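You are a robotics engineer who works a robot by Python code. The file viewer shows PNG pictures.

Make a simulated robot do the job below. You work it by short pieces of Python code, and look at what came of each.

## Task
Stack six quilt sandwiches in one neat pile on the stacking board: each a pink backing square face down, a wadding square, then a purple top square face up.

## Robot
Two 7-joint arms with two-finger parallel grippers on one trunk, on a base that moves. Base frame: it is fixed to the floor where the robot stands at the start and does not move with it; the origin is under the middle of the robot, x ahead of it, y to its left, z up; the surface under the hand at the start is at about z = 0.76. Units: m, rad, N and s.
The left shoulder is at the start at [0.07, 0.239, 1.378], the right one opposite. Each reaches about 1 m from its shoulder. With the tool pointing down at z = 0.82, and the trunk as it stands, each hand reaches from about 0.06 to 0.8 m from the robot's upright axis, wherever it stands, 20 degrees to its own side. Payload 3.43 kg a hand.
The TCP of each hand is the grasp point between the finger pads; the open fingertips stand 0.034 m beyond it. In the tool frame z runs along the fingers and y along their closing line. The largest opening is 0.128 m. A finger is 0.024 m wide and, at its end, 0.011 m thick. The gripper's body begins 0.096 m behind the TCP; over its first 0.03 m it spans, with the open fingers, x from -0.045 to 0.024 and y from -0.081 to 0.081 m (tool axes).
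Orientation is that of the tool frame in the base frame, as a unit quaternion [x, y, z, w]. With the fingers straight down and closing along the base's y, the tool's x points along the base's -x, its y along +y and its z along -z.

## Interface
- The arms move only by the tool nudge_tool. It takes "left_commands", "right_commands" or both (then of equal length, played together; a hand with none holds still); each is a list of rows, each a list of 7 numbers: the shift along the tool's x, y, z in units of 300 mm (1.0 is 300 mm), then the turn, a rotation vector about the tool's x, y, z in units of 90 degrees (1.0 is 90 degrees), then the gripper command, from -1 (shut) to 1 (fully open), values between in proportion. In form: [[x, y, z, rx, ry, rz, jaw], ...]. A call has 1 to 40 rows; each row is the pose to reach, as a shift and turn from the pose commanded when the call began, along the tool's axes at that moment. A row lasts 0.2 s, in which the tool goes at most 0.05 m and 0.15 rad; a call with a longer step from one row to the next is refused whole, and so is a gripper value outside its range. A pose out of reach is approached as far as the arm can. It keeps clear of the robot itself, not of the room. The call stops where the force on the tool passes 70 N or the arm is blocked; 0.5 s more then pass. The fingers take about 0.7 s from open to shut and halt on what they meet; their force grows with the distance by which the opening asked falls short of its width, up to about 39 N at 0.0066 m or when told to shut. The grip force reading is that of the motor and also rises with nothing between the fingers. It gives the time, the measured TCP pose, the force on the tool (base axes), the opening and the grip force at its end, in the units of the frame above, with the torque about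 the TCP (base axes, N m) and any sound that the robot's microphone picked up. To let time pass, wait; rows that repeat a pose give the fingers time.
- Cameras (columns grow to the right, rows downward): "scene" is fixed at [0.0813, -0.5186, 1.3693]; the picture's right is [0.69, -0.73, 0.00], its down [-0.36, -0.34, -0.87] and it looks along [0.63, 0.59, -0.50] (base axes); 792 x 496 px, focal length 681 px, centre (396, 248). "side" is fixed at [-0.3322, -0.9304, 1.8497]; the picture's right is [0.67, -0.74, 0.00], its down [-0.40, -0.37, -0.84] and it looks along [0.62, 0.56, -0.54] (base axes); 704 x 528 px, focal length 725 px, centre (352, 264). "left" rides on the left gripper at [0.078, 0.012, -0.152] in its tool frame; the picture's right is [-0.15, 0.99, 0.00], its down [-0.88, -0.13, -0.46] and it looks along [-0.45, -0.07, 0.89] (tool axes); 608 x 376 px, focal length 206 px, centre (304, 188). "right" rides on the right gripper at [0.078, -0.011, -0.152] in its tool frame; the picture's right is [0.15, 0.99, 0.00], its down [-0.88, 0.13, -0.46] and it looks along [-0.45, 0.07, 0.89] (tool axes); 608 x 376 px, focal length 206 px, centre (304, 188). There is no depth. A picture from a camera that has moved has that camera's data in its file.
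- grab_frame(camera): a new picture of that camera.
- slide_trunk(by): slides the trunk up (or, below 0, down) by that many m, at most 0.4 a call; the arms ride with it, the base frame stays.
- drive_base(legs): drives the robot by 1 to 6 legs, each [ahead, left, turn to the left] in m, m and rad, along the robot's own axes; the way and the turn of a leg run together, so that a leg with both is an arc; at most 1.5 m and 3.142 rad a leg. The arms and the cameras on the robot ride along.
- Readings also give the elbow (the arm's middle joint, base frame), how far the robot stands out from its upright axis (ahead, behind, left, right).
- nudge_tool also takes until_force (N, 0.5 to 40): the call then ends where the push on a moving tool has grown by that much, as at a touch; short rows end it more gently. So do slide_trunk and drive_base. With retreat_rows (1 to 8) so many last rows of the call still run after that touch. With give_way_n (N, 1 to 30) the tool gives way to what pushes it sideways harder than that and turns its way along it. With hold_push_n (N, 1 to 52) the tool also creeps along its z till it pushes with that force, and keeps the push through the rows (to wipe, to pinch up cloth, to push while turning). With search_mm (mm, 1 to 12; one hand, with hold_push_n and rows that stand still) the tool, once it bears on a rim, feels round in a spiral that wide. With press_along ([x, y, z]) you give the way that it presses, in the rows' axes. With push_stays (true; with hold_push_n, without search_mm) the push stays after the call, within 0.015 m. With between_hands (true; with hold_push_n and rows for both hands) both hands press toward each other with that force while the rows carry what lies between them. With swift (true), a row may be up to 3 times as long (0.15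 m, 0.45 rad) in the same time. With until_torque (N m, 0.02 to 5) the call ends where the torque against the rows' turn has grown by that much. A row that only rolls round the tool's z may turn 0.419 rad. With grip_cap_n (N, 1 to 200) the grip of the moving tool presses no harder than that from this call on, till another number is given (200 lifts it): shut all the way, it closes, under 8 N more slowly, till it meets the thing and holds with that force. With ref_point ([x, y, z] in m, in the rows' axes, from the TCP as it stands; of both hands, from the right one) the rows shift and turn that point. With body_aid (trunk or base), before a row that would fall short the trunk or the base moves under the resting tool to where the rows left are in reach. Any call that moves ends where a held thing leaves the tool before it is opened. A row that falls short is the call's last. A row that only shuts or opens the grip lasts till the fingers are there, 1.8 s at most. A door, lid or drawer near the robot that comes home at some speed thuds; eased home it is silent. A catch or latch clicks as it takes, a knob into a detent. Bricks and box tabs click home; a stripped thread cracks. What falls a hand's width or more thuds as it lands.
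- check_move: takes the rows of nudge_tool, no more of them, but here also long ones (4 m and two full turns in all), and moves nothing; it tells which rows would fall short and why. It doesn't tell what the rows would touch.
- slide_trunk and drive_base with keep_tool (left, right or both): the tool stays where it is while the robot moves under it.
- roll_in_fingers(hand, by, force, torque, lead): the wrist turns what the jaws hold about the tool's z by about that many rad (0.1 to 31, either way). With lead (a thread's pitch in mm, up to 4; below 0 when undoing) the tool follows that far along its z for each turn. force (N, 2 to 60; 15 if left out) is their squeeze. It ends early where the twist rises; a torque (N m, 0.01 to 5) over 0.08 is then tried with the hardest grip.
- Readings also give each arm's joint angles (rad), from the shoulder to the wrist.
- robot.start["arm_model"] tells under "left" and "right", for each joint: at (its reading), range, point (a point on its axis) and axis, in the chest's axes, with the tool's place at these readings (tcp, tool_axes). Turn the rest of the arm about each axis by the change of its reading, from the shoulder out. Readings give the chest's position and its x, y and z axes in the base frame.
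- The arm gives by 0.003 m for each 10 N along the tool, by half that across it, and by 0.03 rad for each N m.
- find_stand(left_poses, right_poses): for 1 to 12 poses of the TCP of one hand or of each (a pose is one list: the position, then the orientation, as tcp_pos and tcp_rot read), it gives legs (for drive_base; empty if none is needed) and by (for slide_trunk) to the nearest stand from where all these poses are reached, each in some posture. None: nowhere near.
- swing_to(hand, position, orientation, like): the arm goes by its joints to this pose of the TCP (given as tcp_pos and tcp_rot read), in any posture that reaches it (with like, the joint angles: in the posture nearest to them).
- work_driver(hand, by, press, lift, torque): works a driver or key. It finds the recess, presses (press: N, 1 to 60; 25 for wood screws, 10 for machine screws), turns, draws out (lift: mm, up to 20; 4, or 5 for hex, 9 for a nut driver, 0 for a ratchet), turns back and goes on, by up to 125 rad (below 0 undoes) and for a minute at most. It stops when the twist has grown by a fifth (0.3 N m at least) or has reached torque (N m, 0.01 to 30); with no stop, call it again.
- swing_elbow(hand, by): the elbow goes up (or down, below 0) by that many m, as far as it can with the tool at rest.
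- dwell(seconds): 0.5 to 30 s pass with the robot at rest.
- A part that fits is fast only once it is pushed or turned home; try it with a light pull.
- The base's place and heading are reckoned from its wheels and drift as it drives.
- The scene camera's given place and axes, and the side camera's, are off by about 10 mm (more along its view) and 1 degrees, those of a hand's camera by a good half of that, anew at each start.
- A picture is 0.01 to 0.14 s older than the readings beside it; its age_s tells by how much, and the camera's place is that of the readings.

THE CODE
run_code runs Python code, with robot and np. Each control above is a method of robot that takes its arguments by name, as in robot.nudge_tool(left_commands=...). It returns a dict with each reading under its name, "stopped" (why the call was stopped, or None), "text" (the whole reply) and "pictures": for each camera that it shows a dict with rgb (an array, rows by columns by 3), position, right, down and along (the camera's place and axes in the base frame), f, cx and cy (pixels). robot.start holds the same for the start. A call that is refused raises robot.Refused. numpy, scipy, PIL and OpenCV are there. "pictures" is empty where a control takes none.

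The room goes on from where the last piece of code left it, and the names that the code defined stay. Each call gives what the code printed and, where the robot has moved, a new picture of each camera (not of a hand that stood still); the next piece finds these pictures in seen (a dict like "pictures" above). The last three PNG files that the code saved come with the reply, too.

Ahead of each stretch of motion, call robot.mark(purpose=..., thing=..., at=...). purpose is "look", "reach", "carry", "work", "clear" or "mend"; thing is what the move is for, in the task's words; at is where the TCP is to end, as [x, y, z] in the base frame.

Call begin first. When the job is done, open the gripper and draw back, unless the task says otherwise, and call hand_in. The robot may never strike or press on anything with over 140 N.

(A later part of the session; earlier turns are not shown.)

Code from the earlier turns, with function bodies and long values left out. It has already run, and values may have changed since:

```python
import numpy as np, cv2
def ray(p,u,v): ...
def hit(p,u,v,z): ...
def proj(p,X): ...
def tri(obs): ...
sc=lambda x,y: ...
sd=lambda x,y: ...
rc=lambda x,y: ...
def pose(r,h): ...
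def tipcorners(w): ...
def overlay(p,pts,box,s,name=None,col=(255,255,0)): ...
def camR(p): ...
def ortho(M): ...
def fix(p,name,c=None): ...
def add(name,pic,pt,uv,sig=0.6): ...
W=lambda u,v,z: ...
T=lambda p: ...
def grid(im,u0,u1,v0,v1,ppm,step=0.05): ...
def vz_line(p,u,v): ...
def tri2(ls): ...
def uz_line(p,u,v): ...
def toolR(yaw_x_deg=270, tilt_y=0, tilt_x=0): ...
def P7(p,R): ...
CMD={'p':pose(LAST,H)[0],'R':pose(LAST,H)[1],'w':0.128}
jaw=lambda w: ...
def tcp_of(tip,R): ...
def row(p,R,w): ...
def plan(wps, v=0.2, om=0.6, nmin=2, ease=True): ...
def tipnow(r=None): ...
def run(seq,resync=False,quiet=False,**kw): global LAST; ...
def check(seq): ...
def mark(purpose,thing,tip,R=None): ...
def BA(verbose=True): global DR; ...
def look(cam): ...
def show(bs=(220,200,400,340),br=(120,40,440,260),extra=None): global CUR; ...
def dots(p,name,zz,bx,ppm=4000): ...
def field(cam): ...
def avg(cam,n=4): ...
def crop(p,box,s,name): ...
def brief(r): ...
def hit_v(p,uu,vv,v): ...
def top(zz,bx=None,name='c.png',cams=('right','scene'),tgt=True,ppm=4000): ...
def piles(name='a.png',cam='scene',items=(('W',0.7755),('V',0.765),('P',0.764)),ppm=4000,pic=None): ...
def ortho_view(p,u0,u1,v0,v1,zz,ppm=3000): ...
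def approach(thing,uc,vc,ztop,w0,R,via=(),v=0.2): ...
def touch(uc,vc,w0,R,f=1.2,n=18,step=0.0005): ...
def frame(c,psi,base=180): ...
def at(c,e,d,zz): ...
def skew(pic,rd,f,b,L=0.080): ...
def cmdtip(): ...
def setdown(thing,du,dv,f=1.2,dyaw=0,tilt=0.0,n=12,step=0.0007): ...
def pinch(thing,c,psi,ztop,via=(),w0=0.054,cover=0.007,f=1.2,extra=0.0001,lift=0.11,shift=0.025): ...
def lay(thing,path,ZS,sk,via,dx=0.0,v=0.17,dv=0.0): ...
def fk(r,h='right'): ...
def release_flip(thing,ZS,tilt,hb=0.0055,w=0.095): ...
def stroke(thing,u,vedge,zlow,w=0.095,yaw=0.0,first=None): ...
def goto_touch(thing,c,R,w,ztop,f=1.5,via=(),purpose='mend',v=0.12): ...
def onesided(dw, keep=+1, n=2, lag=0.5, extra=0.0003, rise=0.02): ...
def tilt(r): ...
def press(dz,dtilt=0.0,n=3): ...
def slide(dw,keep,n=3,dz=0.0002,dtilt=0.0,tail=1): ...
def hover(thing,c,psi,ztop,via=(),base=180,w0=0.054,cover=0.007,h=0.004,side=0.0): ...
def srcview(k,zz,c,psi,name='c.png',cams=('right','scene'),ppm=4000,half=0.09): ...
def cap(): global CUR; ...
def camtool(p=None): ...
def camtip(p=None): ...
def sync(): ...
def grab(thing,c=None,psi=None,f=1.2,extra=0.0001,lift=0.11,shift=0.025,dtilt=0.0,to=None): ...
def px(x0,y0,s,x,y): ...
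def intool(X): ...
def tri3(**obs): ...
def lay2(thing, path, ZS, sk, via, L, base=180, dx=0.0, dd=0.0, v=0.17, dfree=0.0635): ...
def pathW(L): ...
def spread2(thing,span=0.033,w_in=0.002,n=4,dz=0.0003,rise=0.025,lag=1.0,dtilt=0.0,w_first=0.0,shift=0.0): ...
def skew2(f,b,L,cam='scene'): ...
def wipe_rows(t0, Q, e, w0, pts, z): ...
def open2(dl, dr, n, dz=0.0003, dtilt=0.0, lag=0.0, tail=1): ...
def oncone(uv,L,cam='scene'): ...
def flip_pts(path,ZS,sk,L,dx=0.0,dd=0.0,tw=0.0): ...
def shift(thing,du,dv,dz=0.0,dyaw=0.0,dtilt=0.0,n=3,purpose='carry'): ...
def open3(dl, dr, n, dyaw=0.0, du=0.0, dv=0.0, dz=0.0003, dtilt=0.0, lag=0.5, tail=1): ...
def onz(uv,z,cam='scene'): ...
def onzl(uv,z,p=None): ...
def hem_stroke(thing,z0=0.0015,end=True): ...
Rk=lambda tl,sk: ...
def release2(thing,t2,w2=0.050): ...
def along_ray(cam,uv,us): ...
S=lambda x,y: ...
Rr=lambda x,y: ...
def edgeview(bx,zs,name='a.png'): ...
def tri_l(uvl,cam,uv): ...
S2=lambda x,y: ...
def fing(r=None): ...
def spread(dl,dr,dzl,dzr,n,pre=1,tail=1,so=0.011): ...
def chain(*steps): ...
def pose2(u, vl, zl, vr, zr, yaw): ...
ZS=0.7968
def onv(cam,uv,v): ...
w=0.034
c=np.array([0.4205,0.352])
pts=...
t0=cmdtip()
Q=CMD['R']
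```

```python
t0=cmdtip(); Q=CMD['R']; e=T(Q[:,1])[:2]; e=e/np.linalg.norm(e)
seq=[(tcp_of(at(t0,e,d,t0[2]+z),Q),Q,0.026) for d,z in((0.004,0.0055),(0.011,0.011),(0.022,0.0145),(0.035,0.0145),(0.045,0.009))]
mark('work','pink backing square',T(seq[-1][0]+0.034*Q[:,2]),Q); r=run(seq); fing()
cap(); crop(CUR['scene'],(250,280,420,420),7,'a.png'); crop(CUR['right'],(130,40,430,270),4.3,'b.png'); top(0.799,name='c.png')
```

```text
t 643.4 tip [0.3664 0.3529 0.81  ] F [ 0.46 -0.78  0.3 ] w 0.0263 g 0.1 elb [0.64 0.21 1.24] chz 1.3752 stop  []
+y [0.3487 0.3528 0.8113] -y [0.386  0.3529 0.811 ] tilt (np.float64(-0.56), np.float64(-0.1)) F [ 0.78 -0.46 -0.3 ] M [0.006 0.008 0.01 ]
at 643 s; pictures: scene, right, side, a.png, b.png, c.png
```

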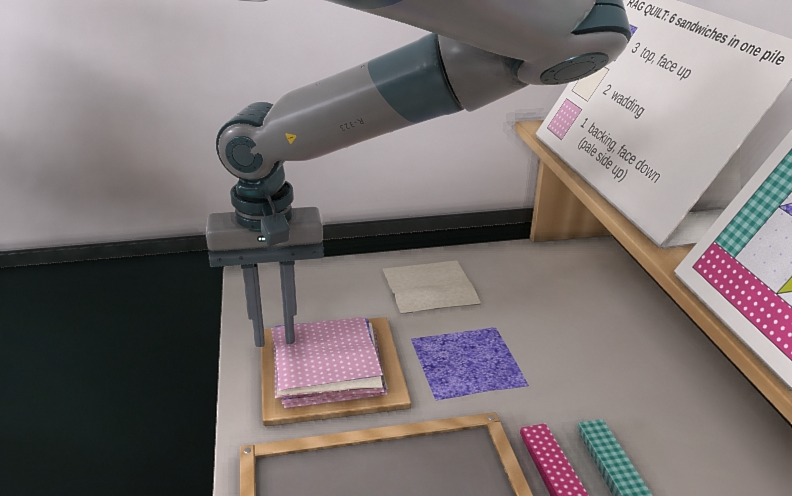

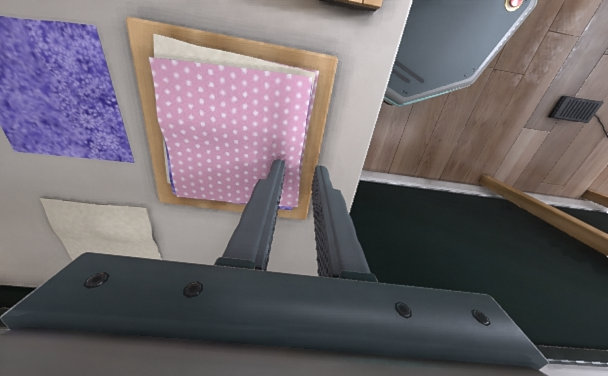

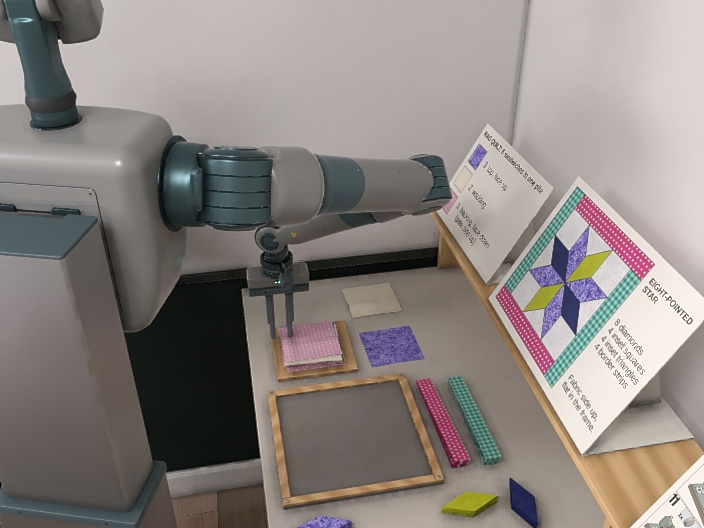

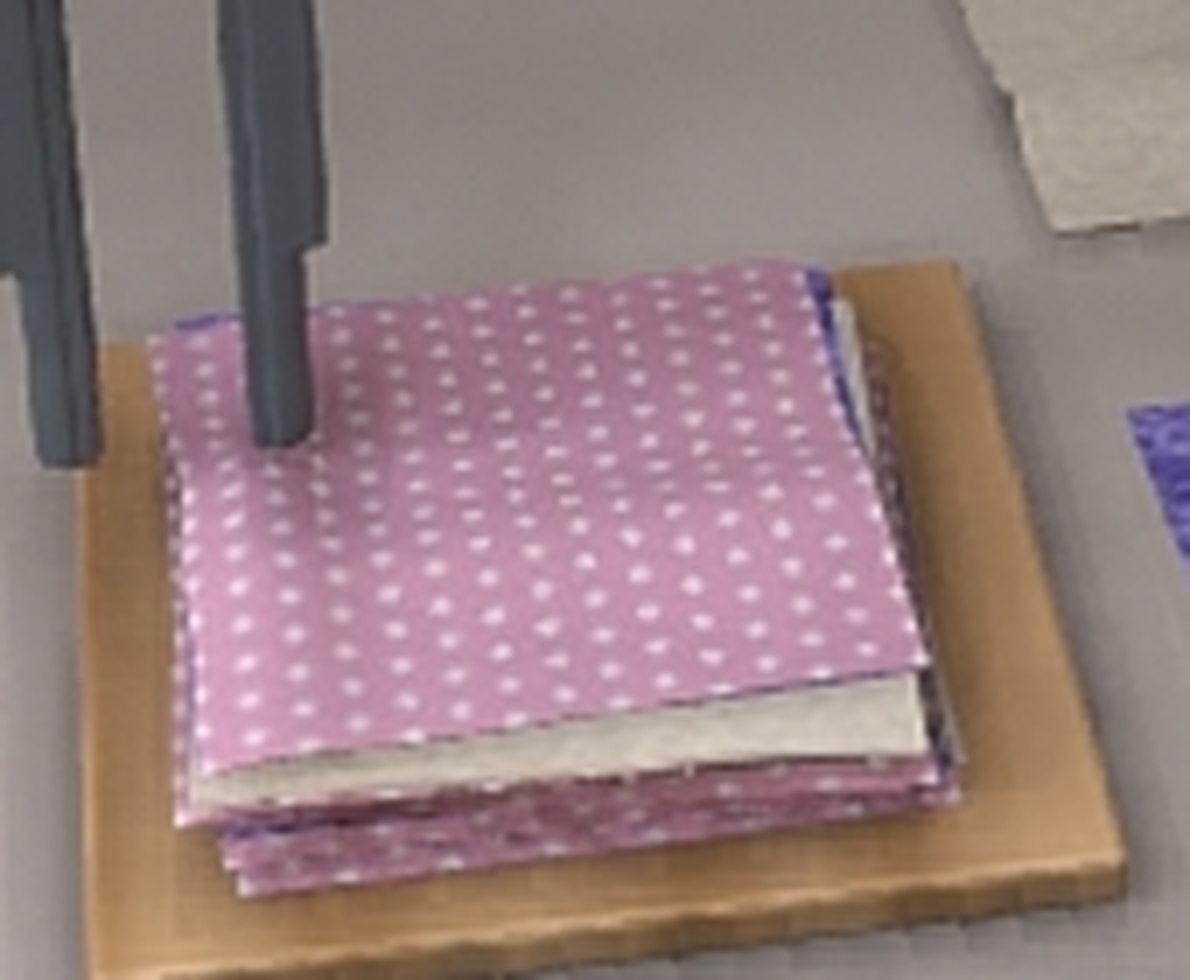

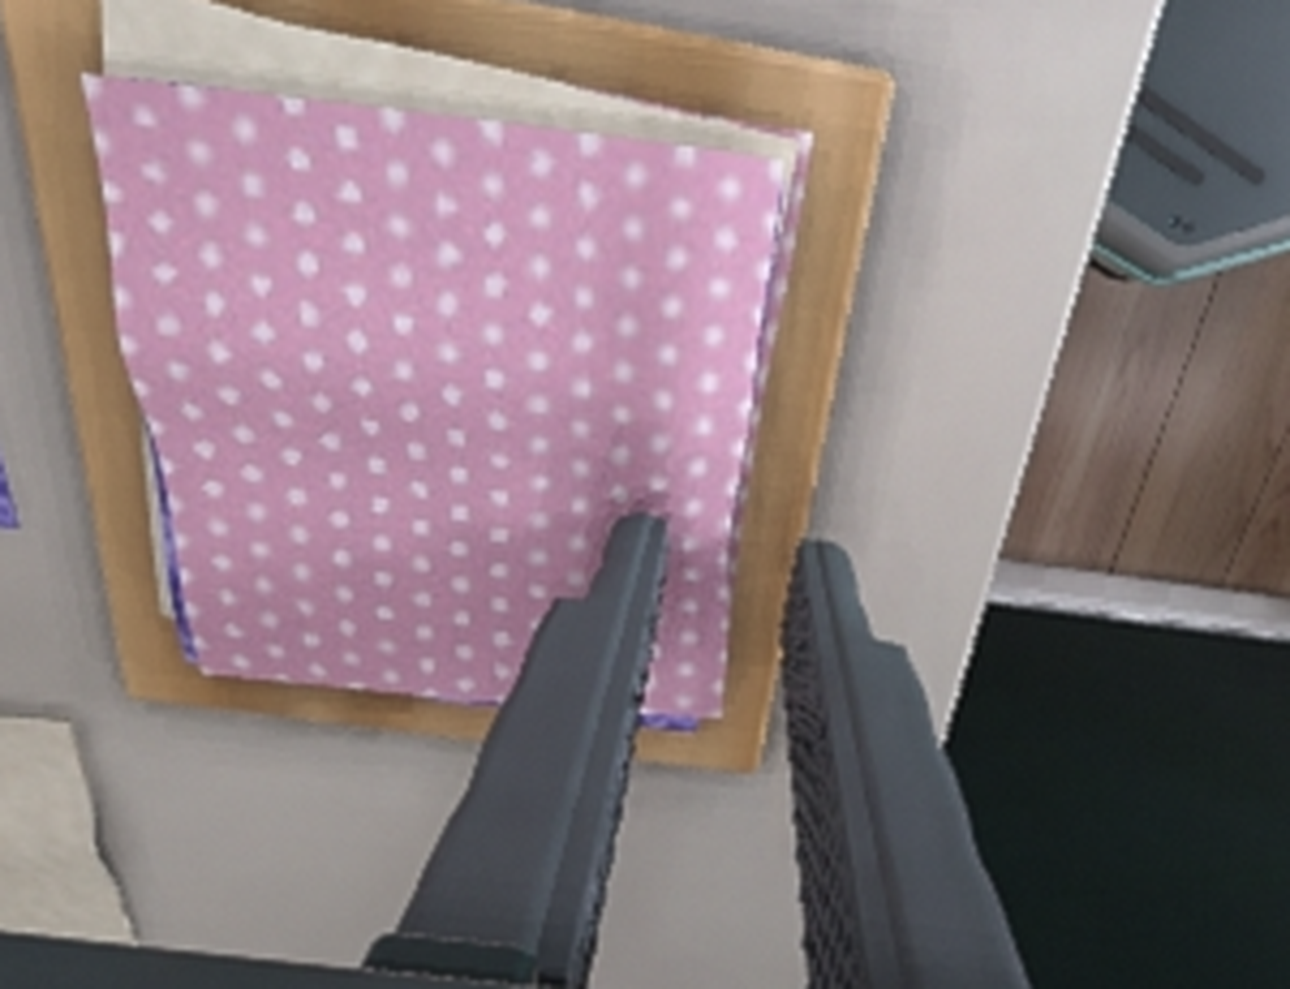

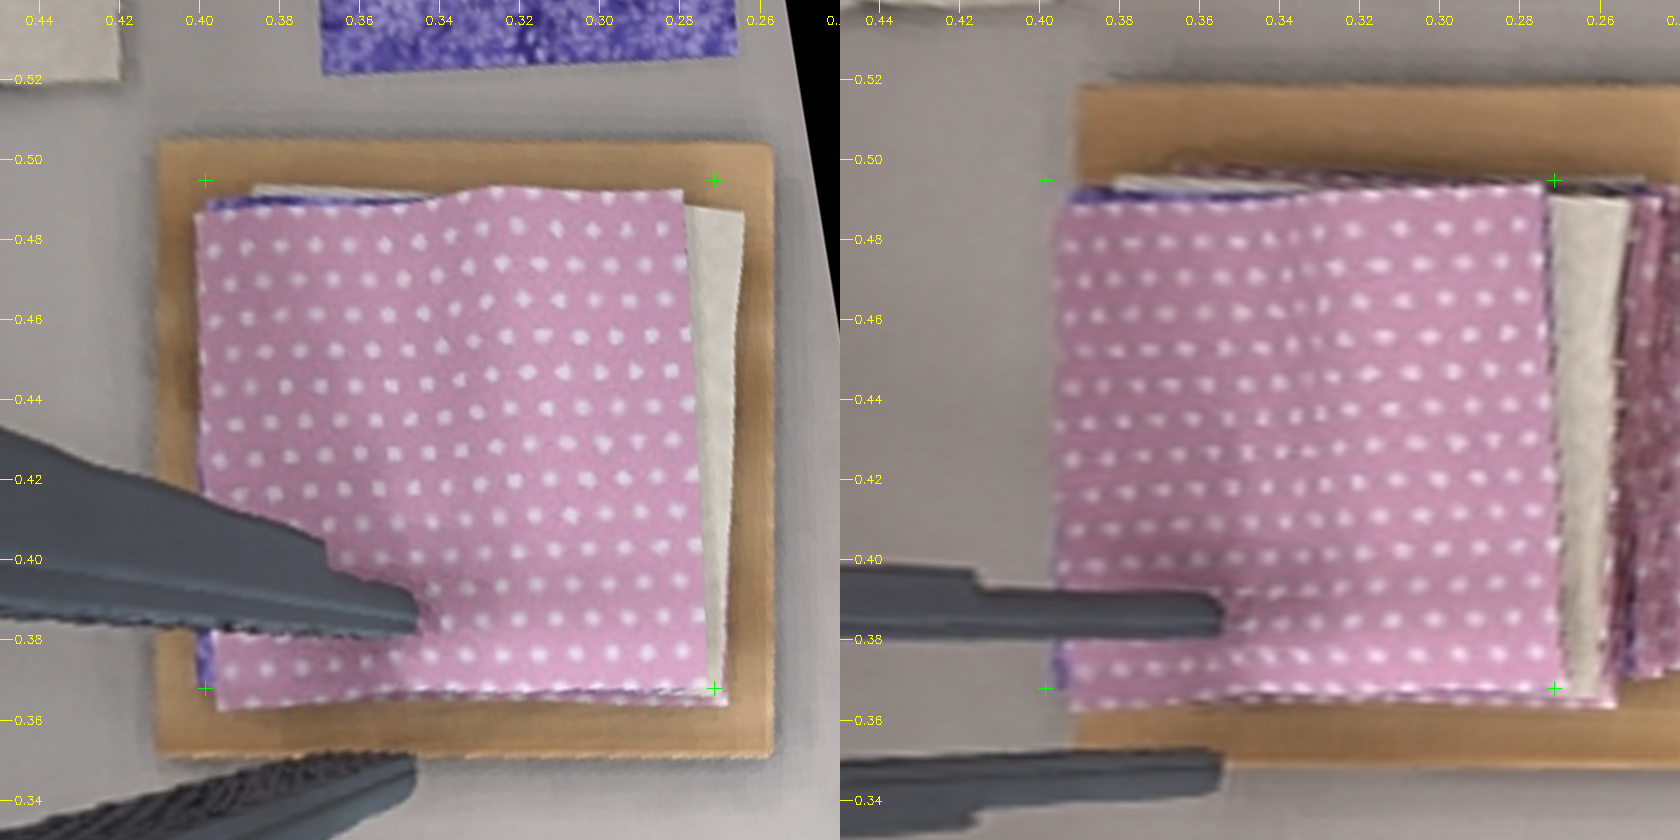

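```python
UC,VC,PSI=0.4305,0.3360,0.0; ZS=0.7987
hover('wadding square',(0.6095,0.5100),2.2,0.7635,via=[((0.385,0.36,0.835),toolR(262)),((0.48,0.42,0.855),toolR(225)),((0.595,0.472,0.815),toolR(187))],base=180,w0=0.044,cover=0.010,h=0.007)
cap(); srcview('W',0.7625,(0.6095,0.5100),2.2,name='c.png'); crop(CUR['scene'],(250,280,420,420),7,'a.png'); CUR['left']=avg('left'); crop(CUR['left'],(0,120,90,240),9,'b.png'); print(camtip())
```

```text
t 647.2 tip [0.6116 0.4775 0.7706] F [-0.12  0.16  0.6 ] w 0.0438 g 0.0 elb [0.65 0.19 1.22] chz 1.3753 stop  []
aim [0.6107 0.4785 0.7635] tilt (np.float64(-0.11), np.float64(-0.03))
[0.61027301 0.47713591 0.77203939]
at 647 s; pictures: scene, right, side, c.png, a.png, b.png
```

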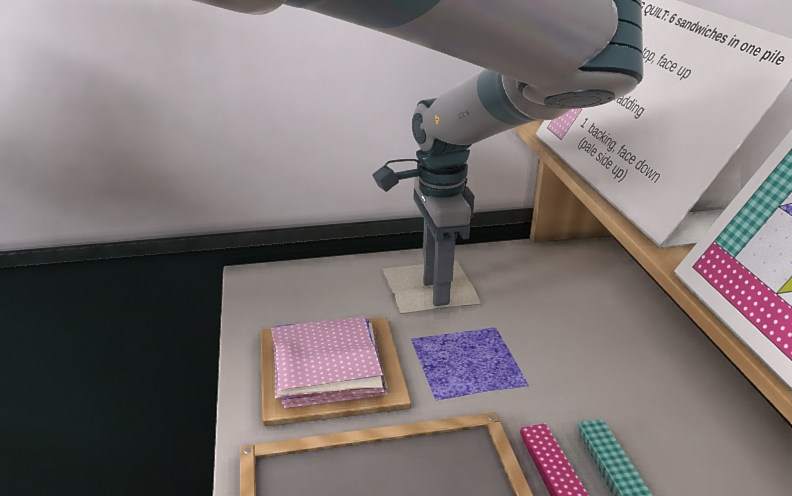

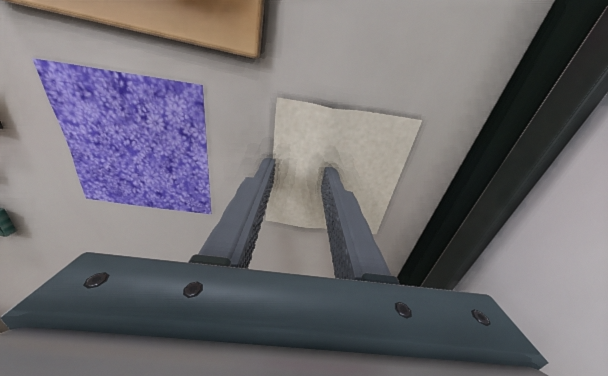

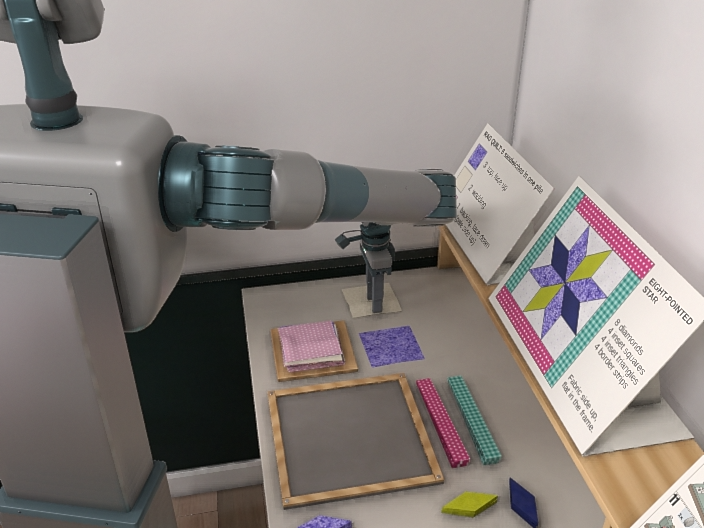

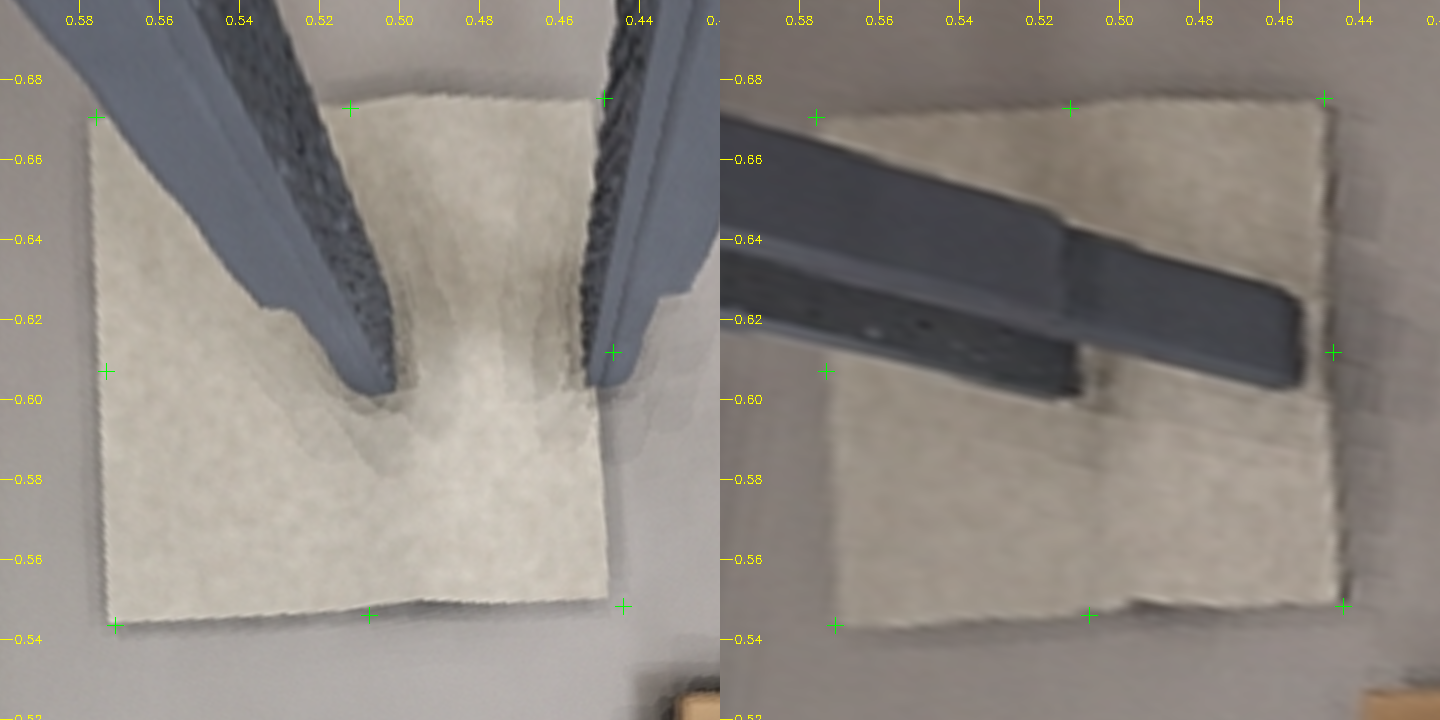

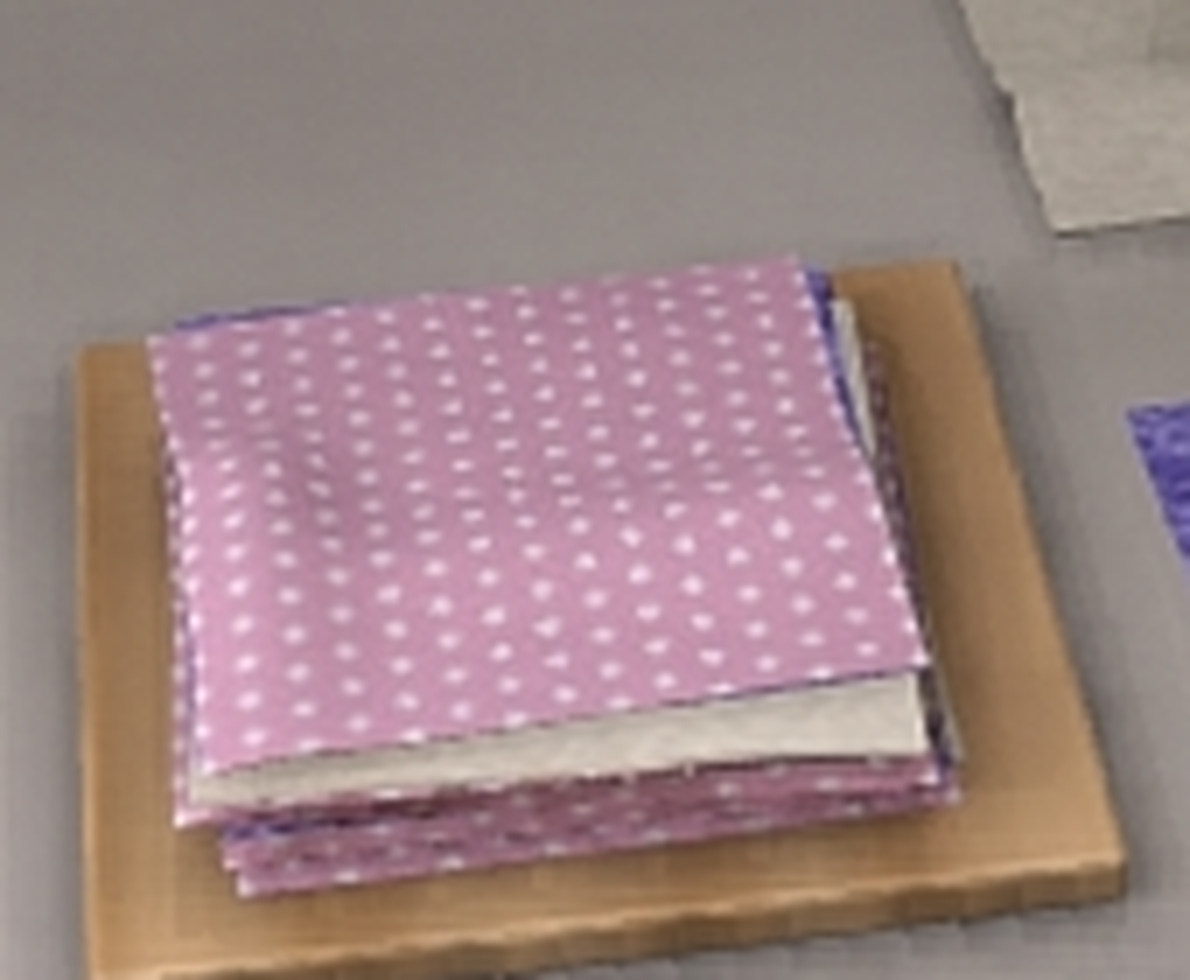

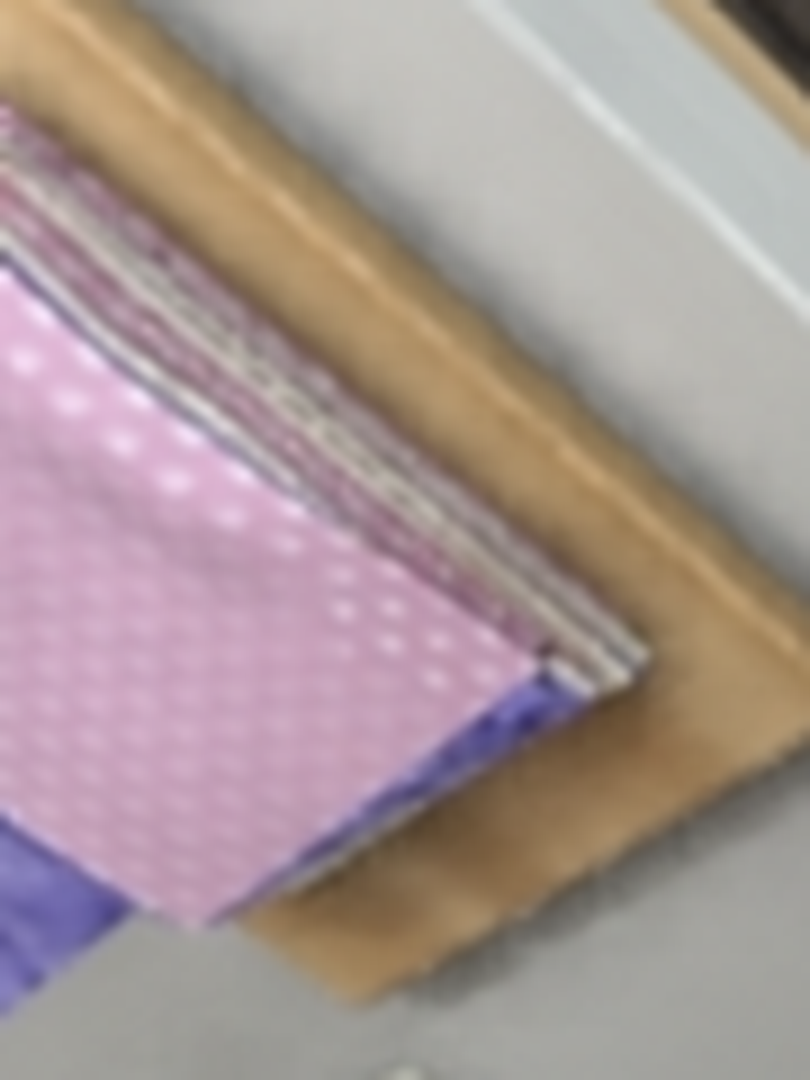

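```python
t0=cmdtip(); Q=CMD['R']; w=0.044; tgt=np.array([t0[0]+0.0003,t0[1]+0.0042])
mark('reach','wadding square',(tgt[0],tgt[1],0.763),Q)
r=run([(tcp_of(np.array([*tgt,z]),Q),Q,w) for z in (0.769,0.7665,0.7645,0.763,0.7618,0.7612,0.7612)],until_force=12); fing()
if r['right_force'][2]>2.5:
    p=CMD['p'].copy(); mark('work','wadding square',tipnow(),Q)
    r=run([(p+[0,0,0.00005*(k%2)],CMD['R'],w) for k,w in enumerate((0.038,0.032,0.026))]); fing()
cap(); srcview('W',0.7625,(0.6095,0.5100),2.2,name='c.png')
```

```text
t 648.7 tip [0.6113 0.4833 0.763 ] F [-0.26 -0.82  4.1 ] w 0.0438 g 0.0 elb [0.64 0.19 1.21] chz 1.3754 stop  []
+y [0.6106 0.5097 0.7634] -y [0.6128 0.4549 0.7633] tilt (np.float64(-0.11), np.float64(-0.03)) F [ 0.3 -0.8 -4.1] M [-0.008  0.006 -0.01 ]
t 650.1 tip [0.6114 0.4837 0.763 ] F [0.32 0.74 4.7 ] w 0.0235 g 0.9 elb [0.64 0.19 1.21] chz 1.3753 stop  []
+y [0.6112 0.5011 0.764 ] -y [0.6125 0.4667 0.7638] tilt (np.float64(-0.29), np.float64(-0.21)) F [-0.33  0.75 -4.7 ] M [-0.008  0.006 -0.   ]
at 650 s; pictures: scene, right, side, c.png
```

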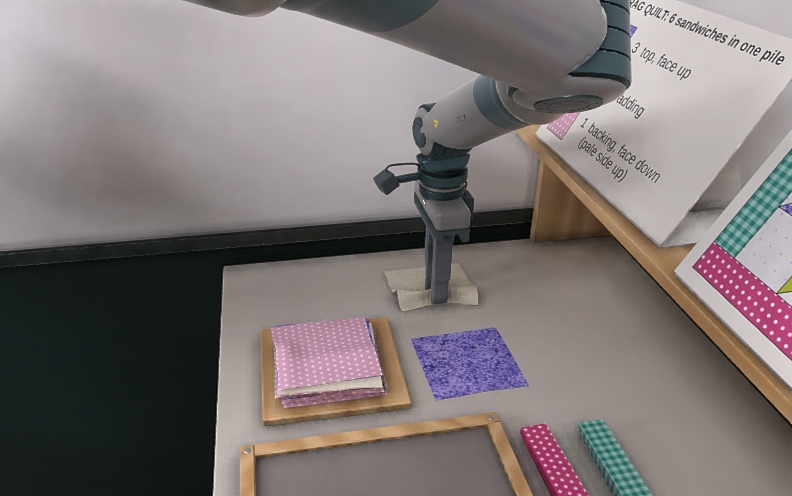

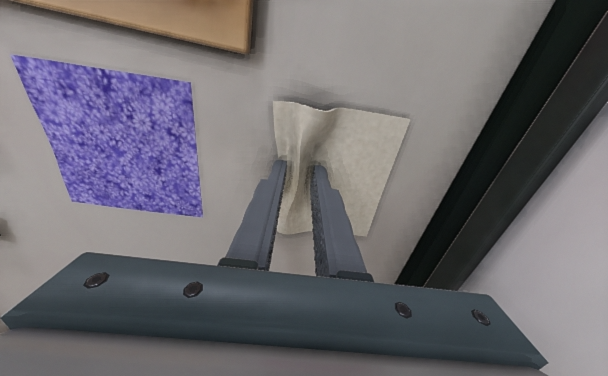

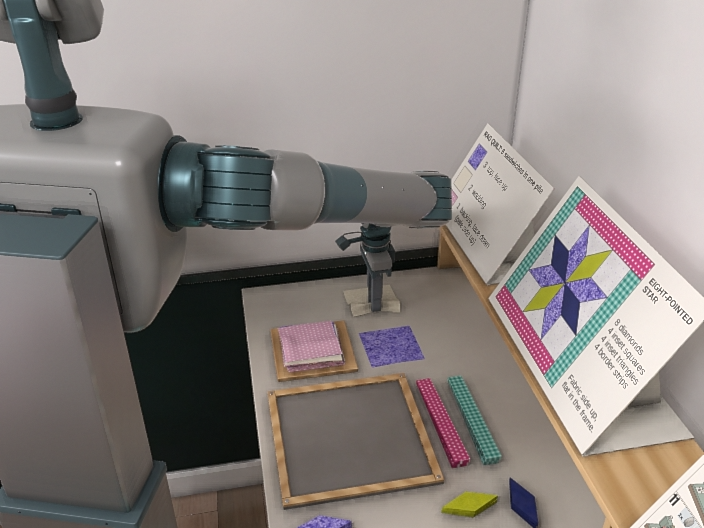

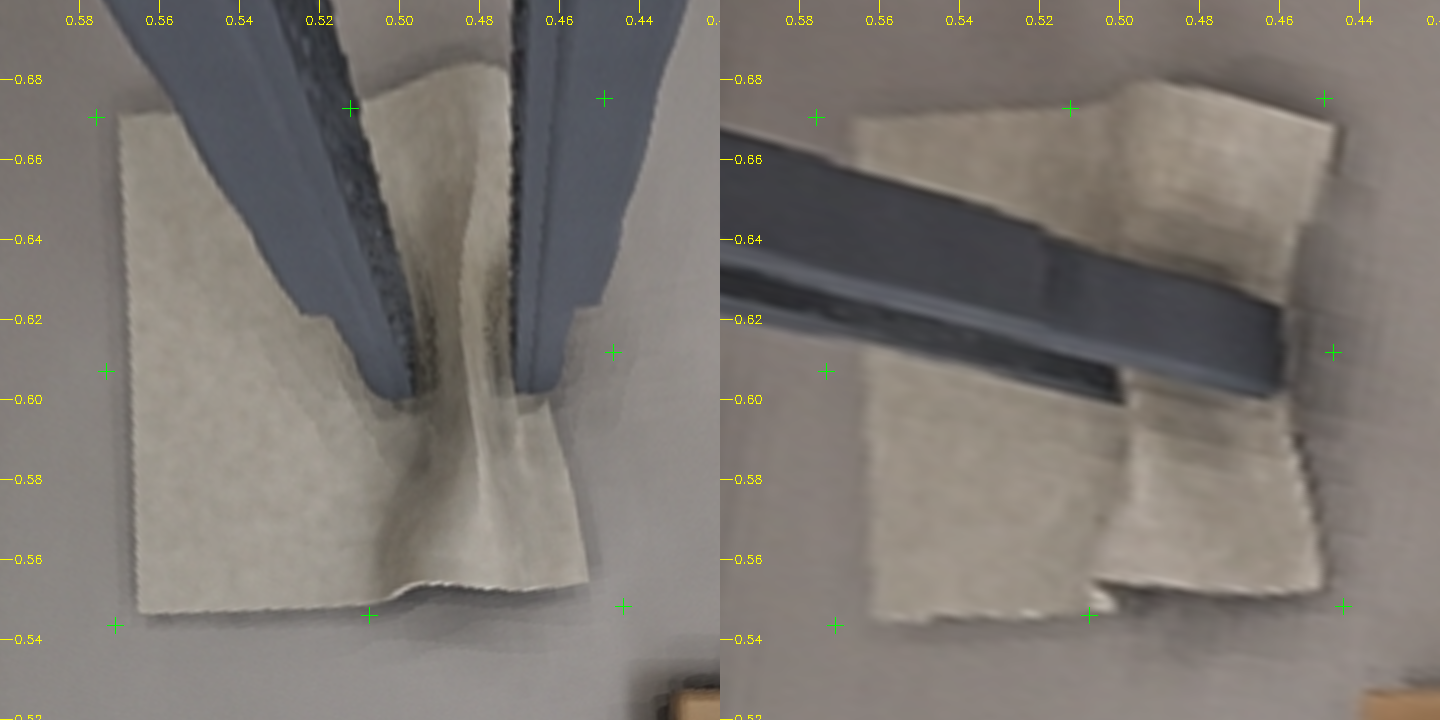

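```python
p=CMD['p'].copy(); Q=CMD['R']
r=run([(p+[0,0,dz],Q,w) for dz,w in ((0.0008,0.019),(0.0014,0.012),(0.0018,0.005),(0.002,0.0))]); fing()
cap(); srcview('W',0.7625,(0.6095,0.5100),2.2,name='c.png')
```

```text
t 651.7 tip [0.6108 0.4831 0.7634] F [-0.08 -1.06  0.9 ] w 0.0038 g 39.2 elb [0.64 0.19 1.21] chz 1.3753 stop  []
+y [0.6114 0.4885 0.7646] -y [0.612  0.4737 0.7645] tilt (np.float64(-0.4), np.float64(-0.25)) F [ 0.13 -1.05 -0.91] M [-0.003 -0.022 -0.   ]
at 652 s; pictures: scene, right, side, c.png
```

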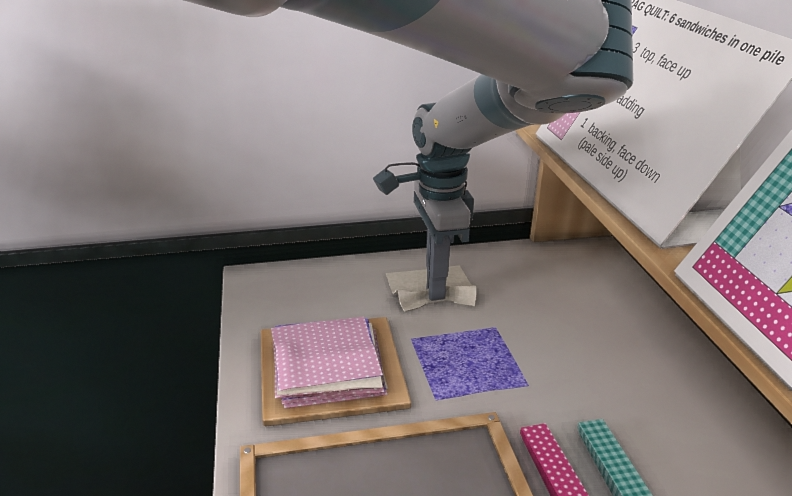

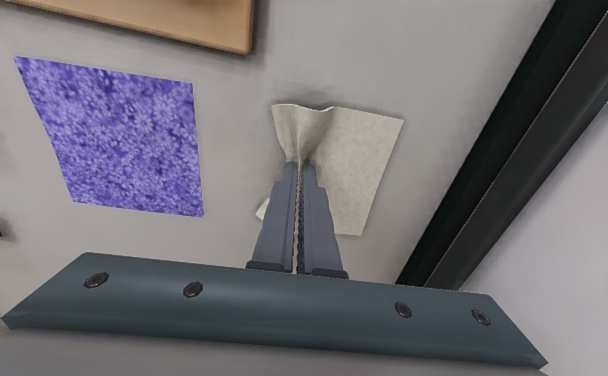

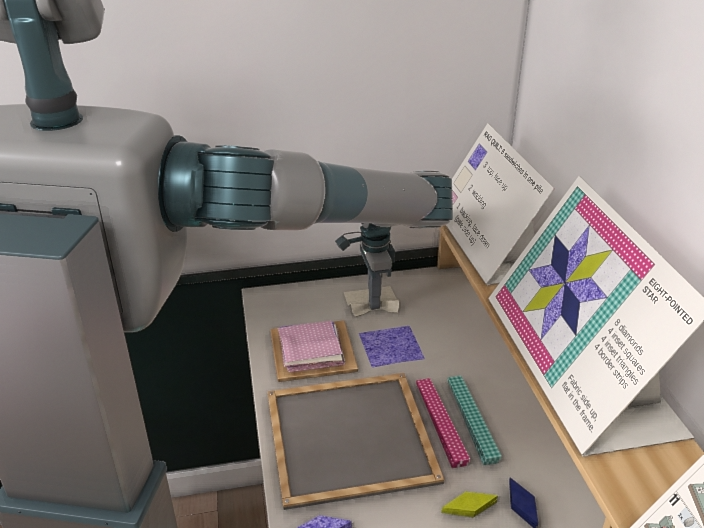

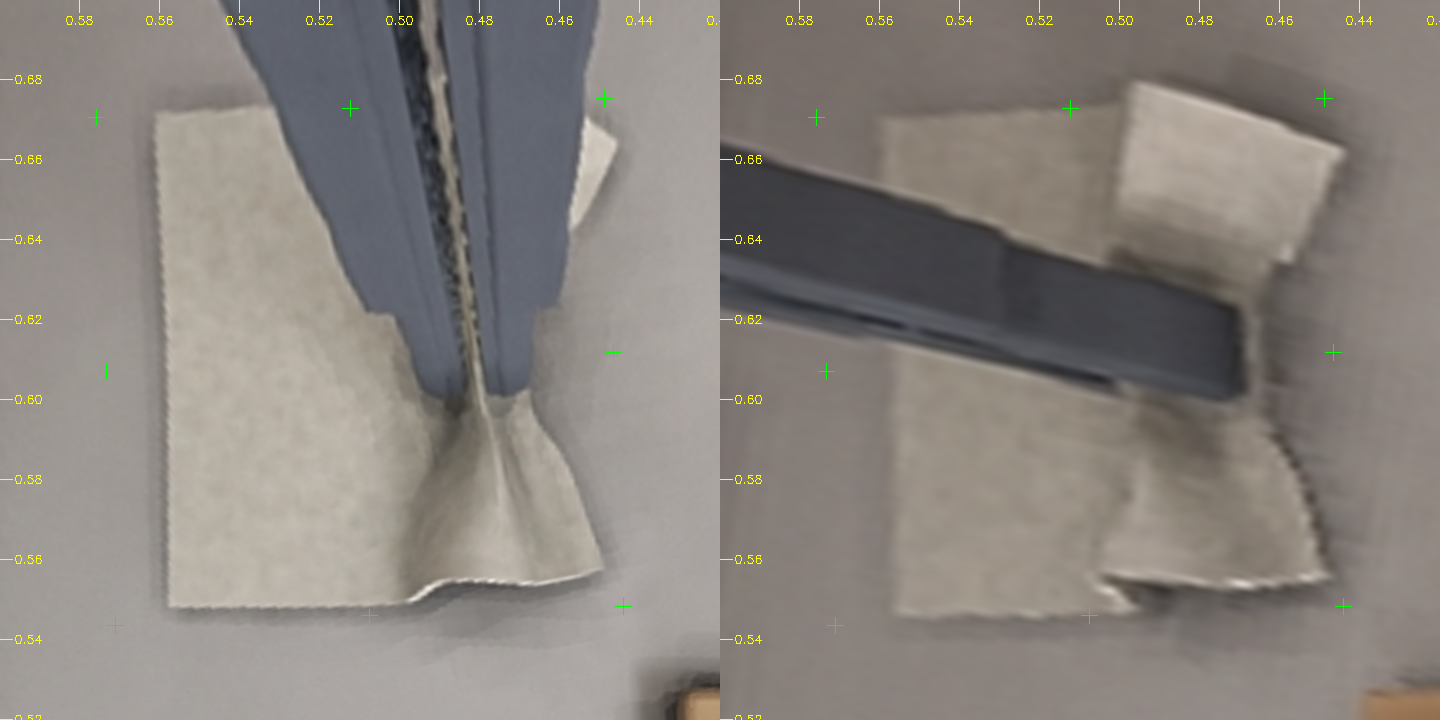

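```python
L=0.077
r=lay2('wadding square',pathW(L),ZS,-0.8,[(0.611,0.485,0.80),(0.600,0.500,0.885),(0.50,0.44,0.912)],L,dd=0.0015,v=0.16)
show((240,280,420,420),(170,50,450,270)); top(0.802,name='c.png')
```

```text
t 656.4 tip [0.4319 0.3251 0.8029] F [-0.42  0.06  0.9 ] w 0.0038 g 38.6 elb [0.67 0.14 1.22] chz 1.3747 stop  []
aim [0.4305 0.324  0.8037] settled [0.4311 0.3254 0.8027]
at 656 s; pictures: scene, right, side, a.png, b.png, c.png
```

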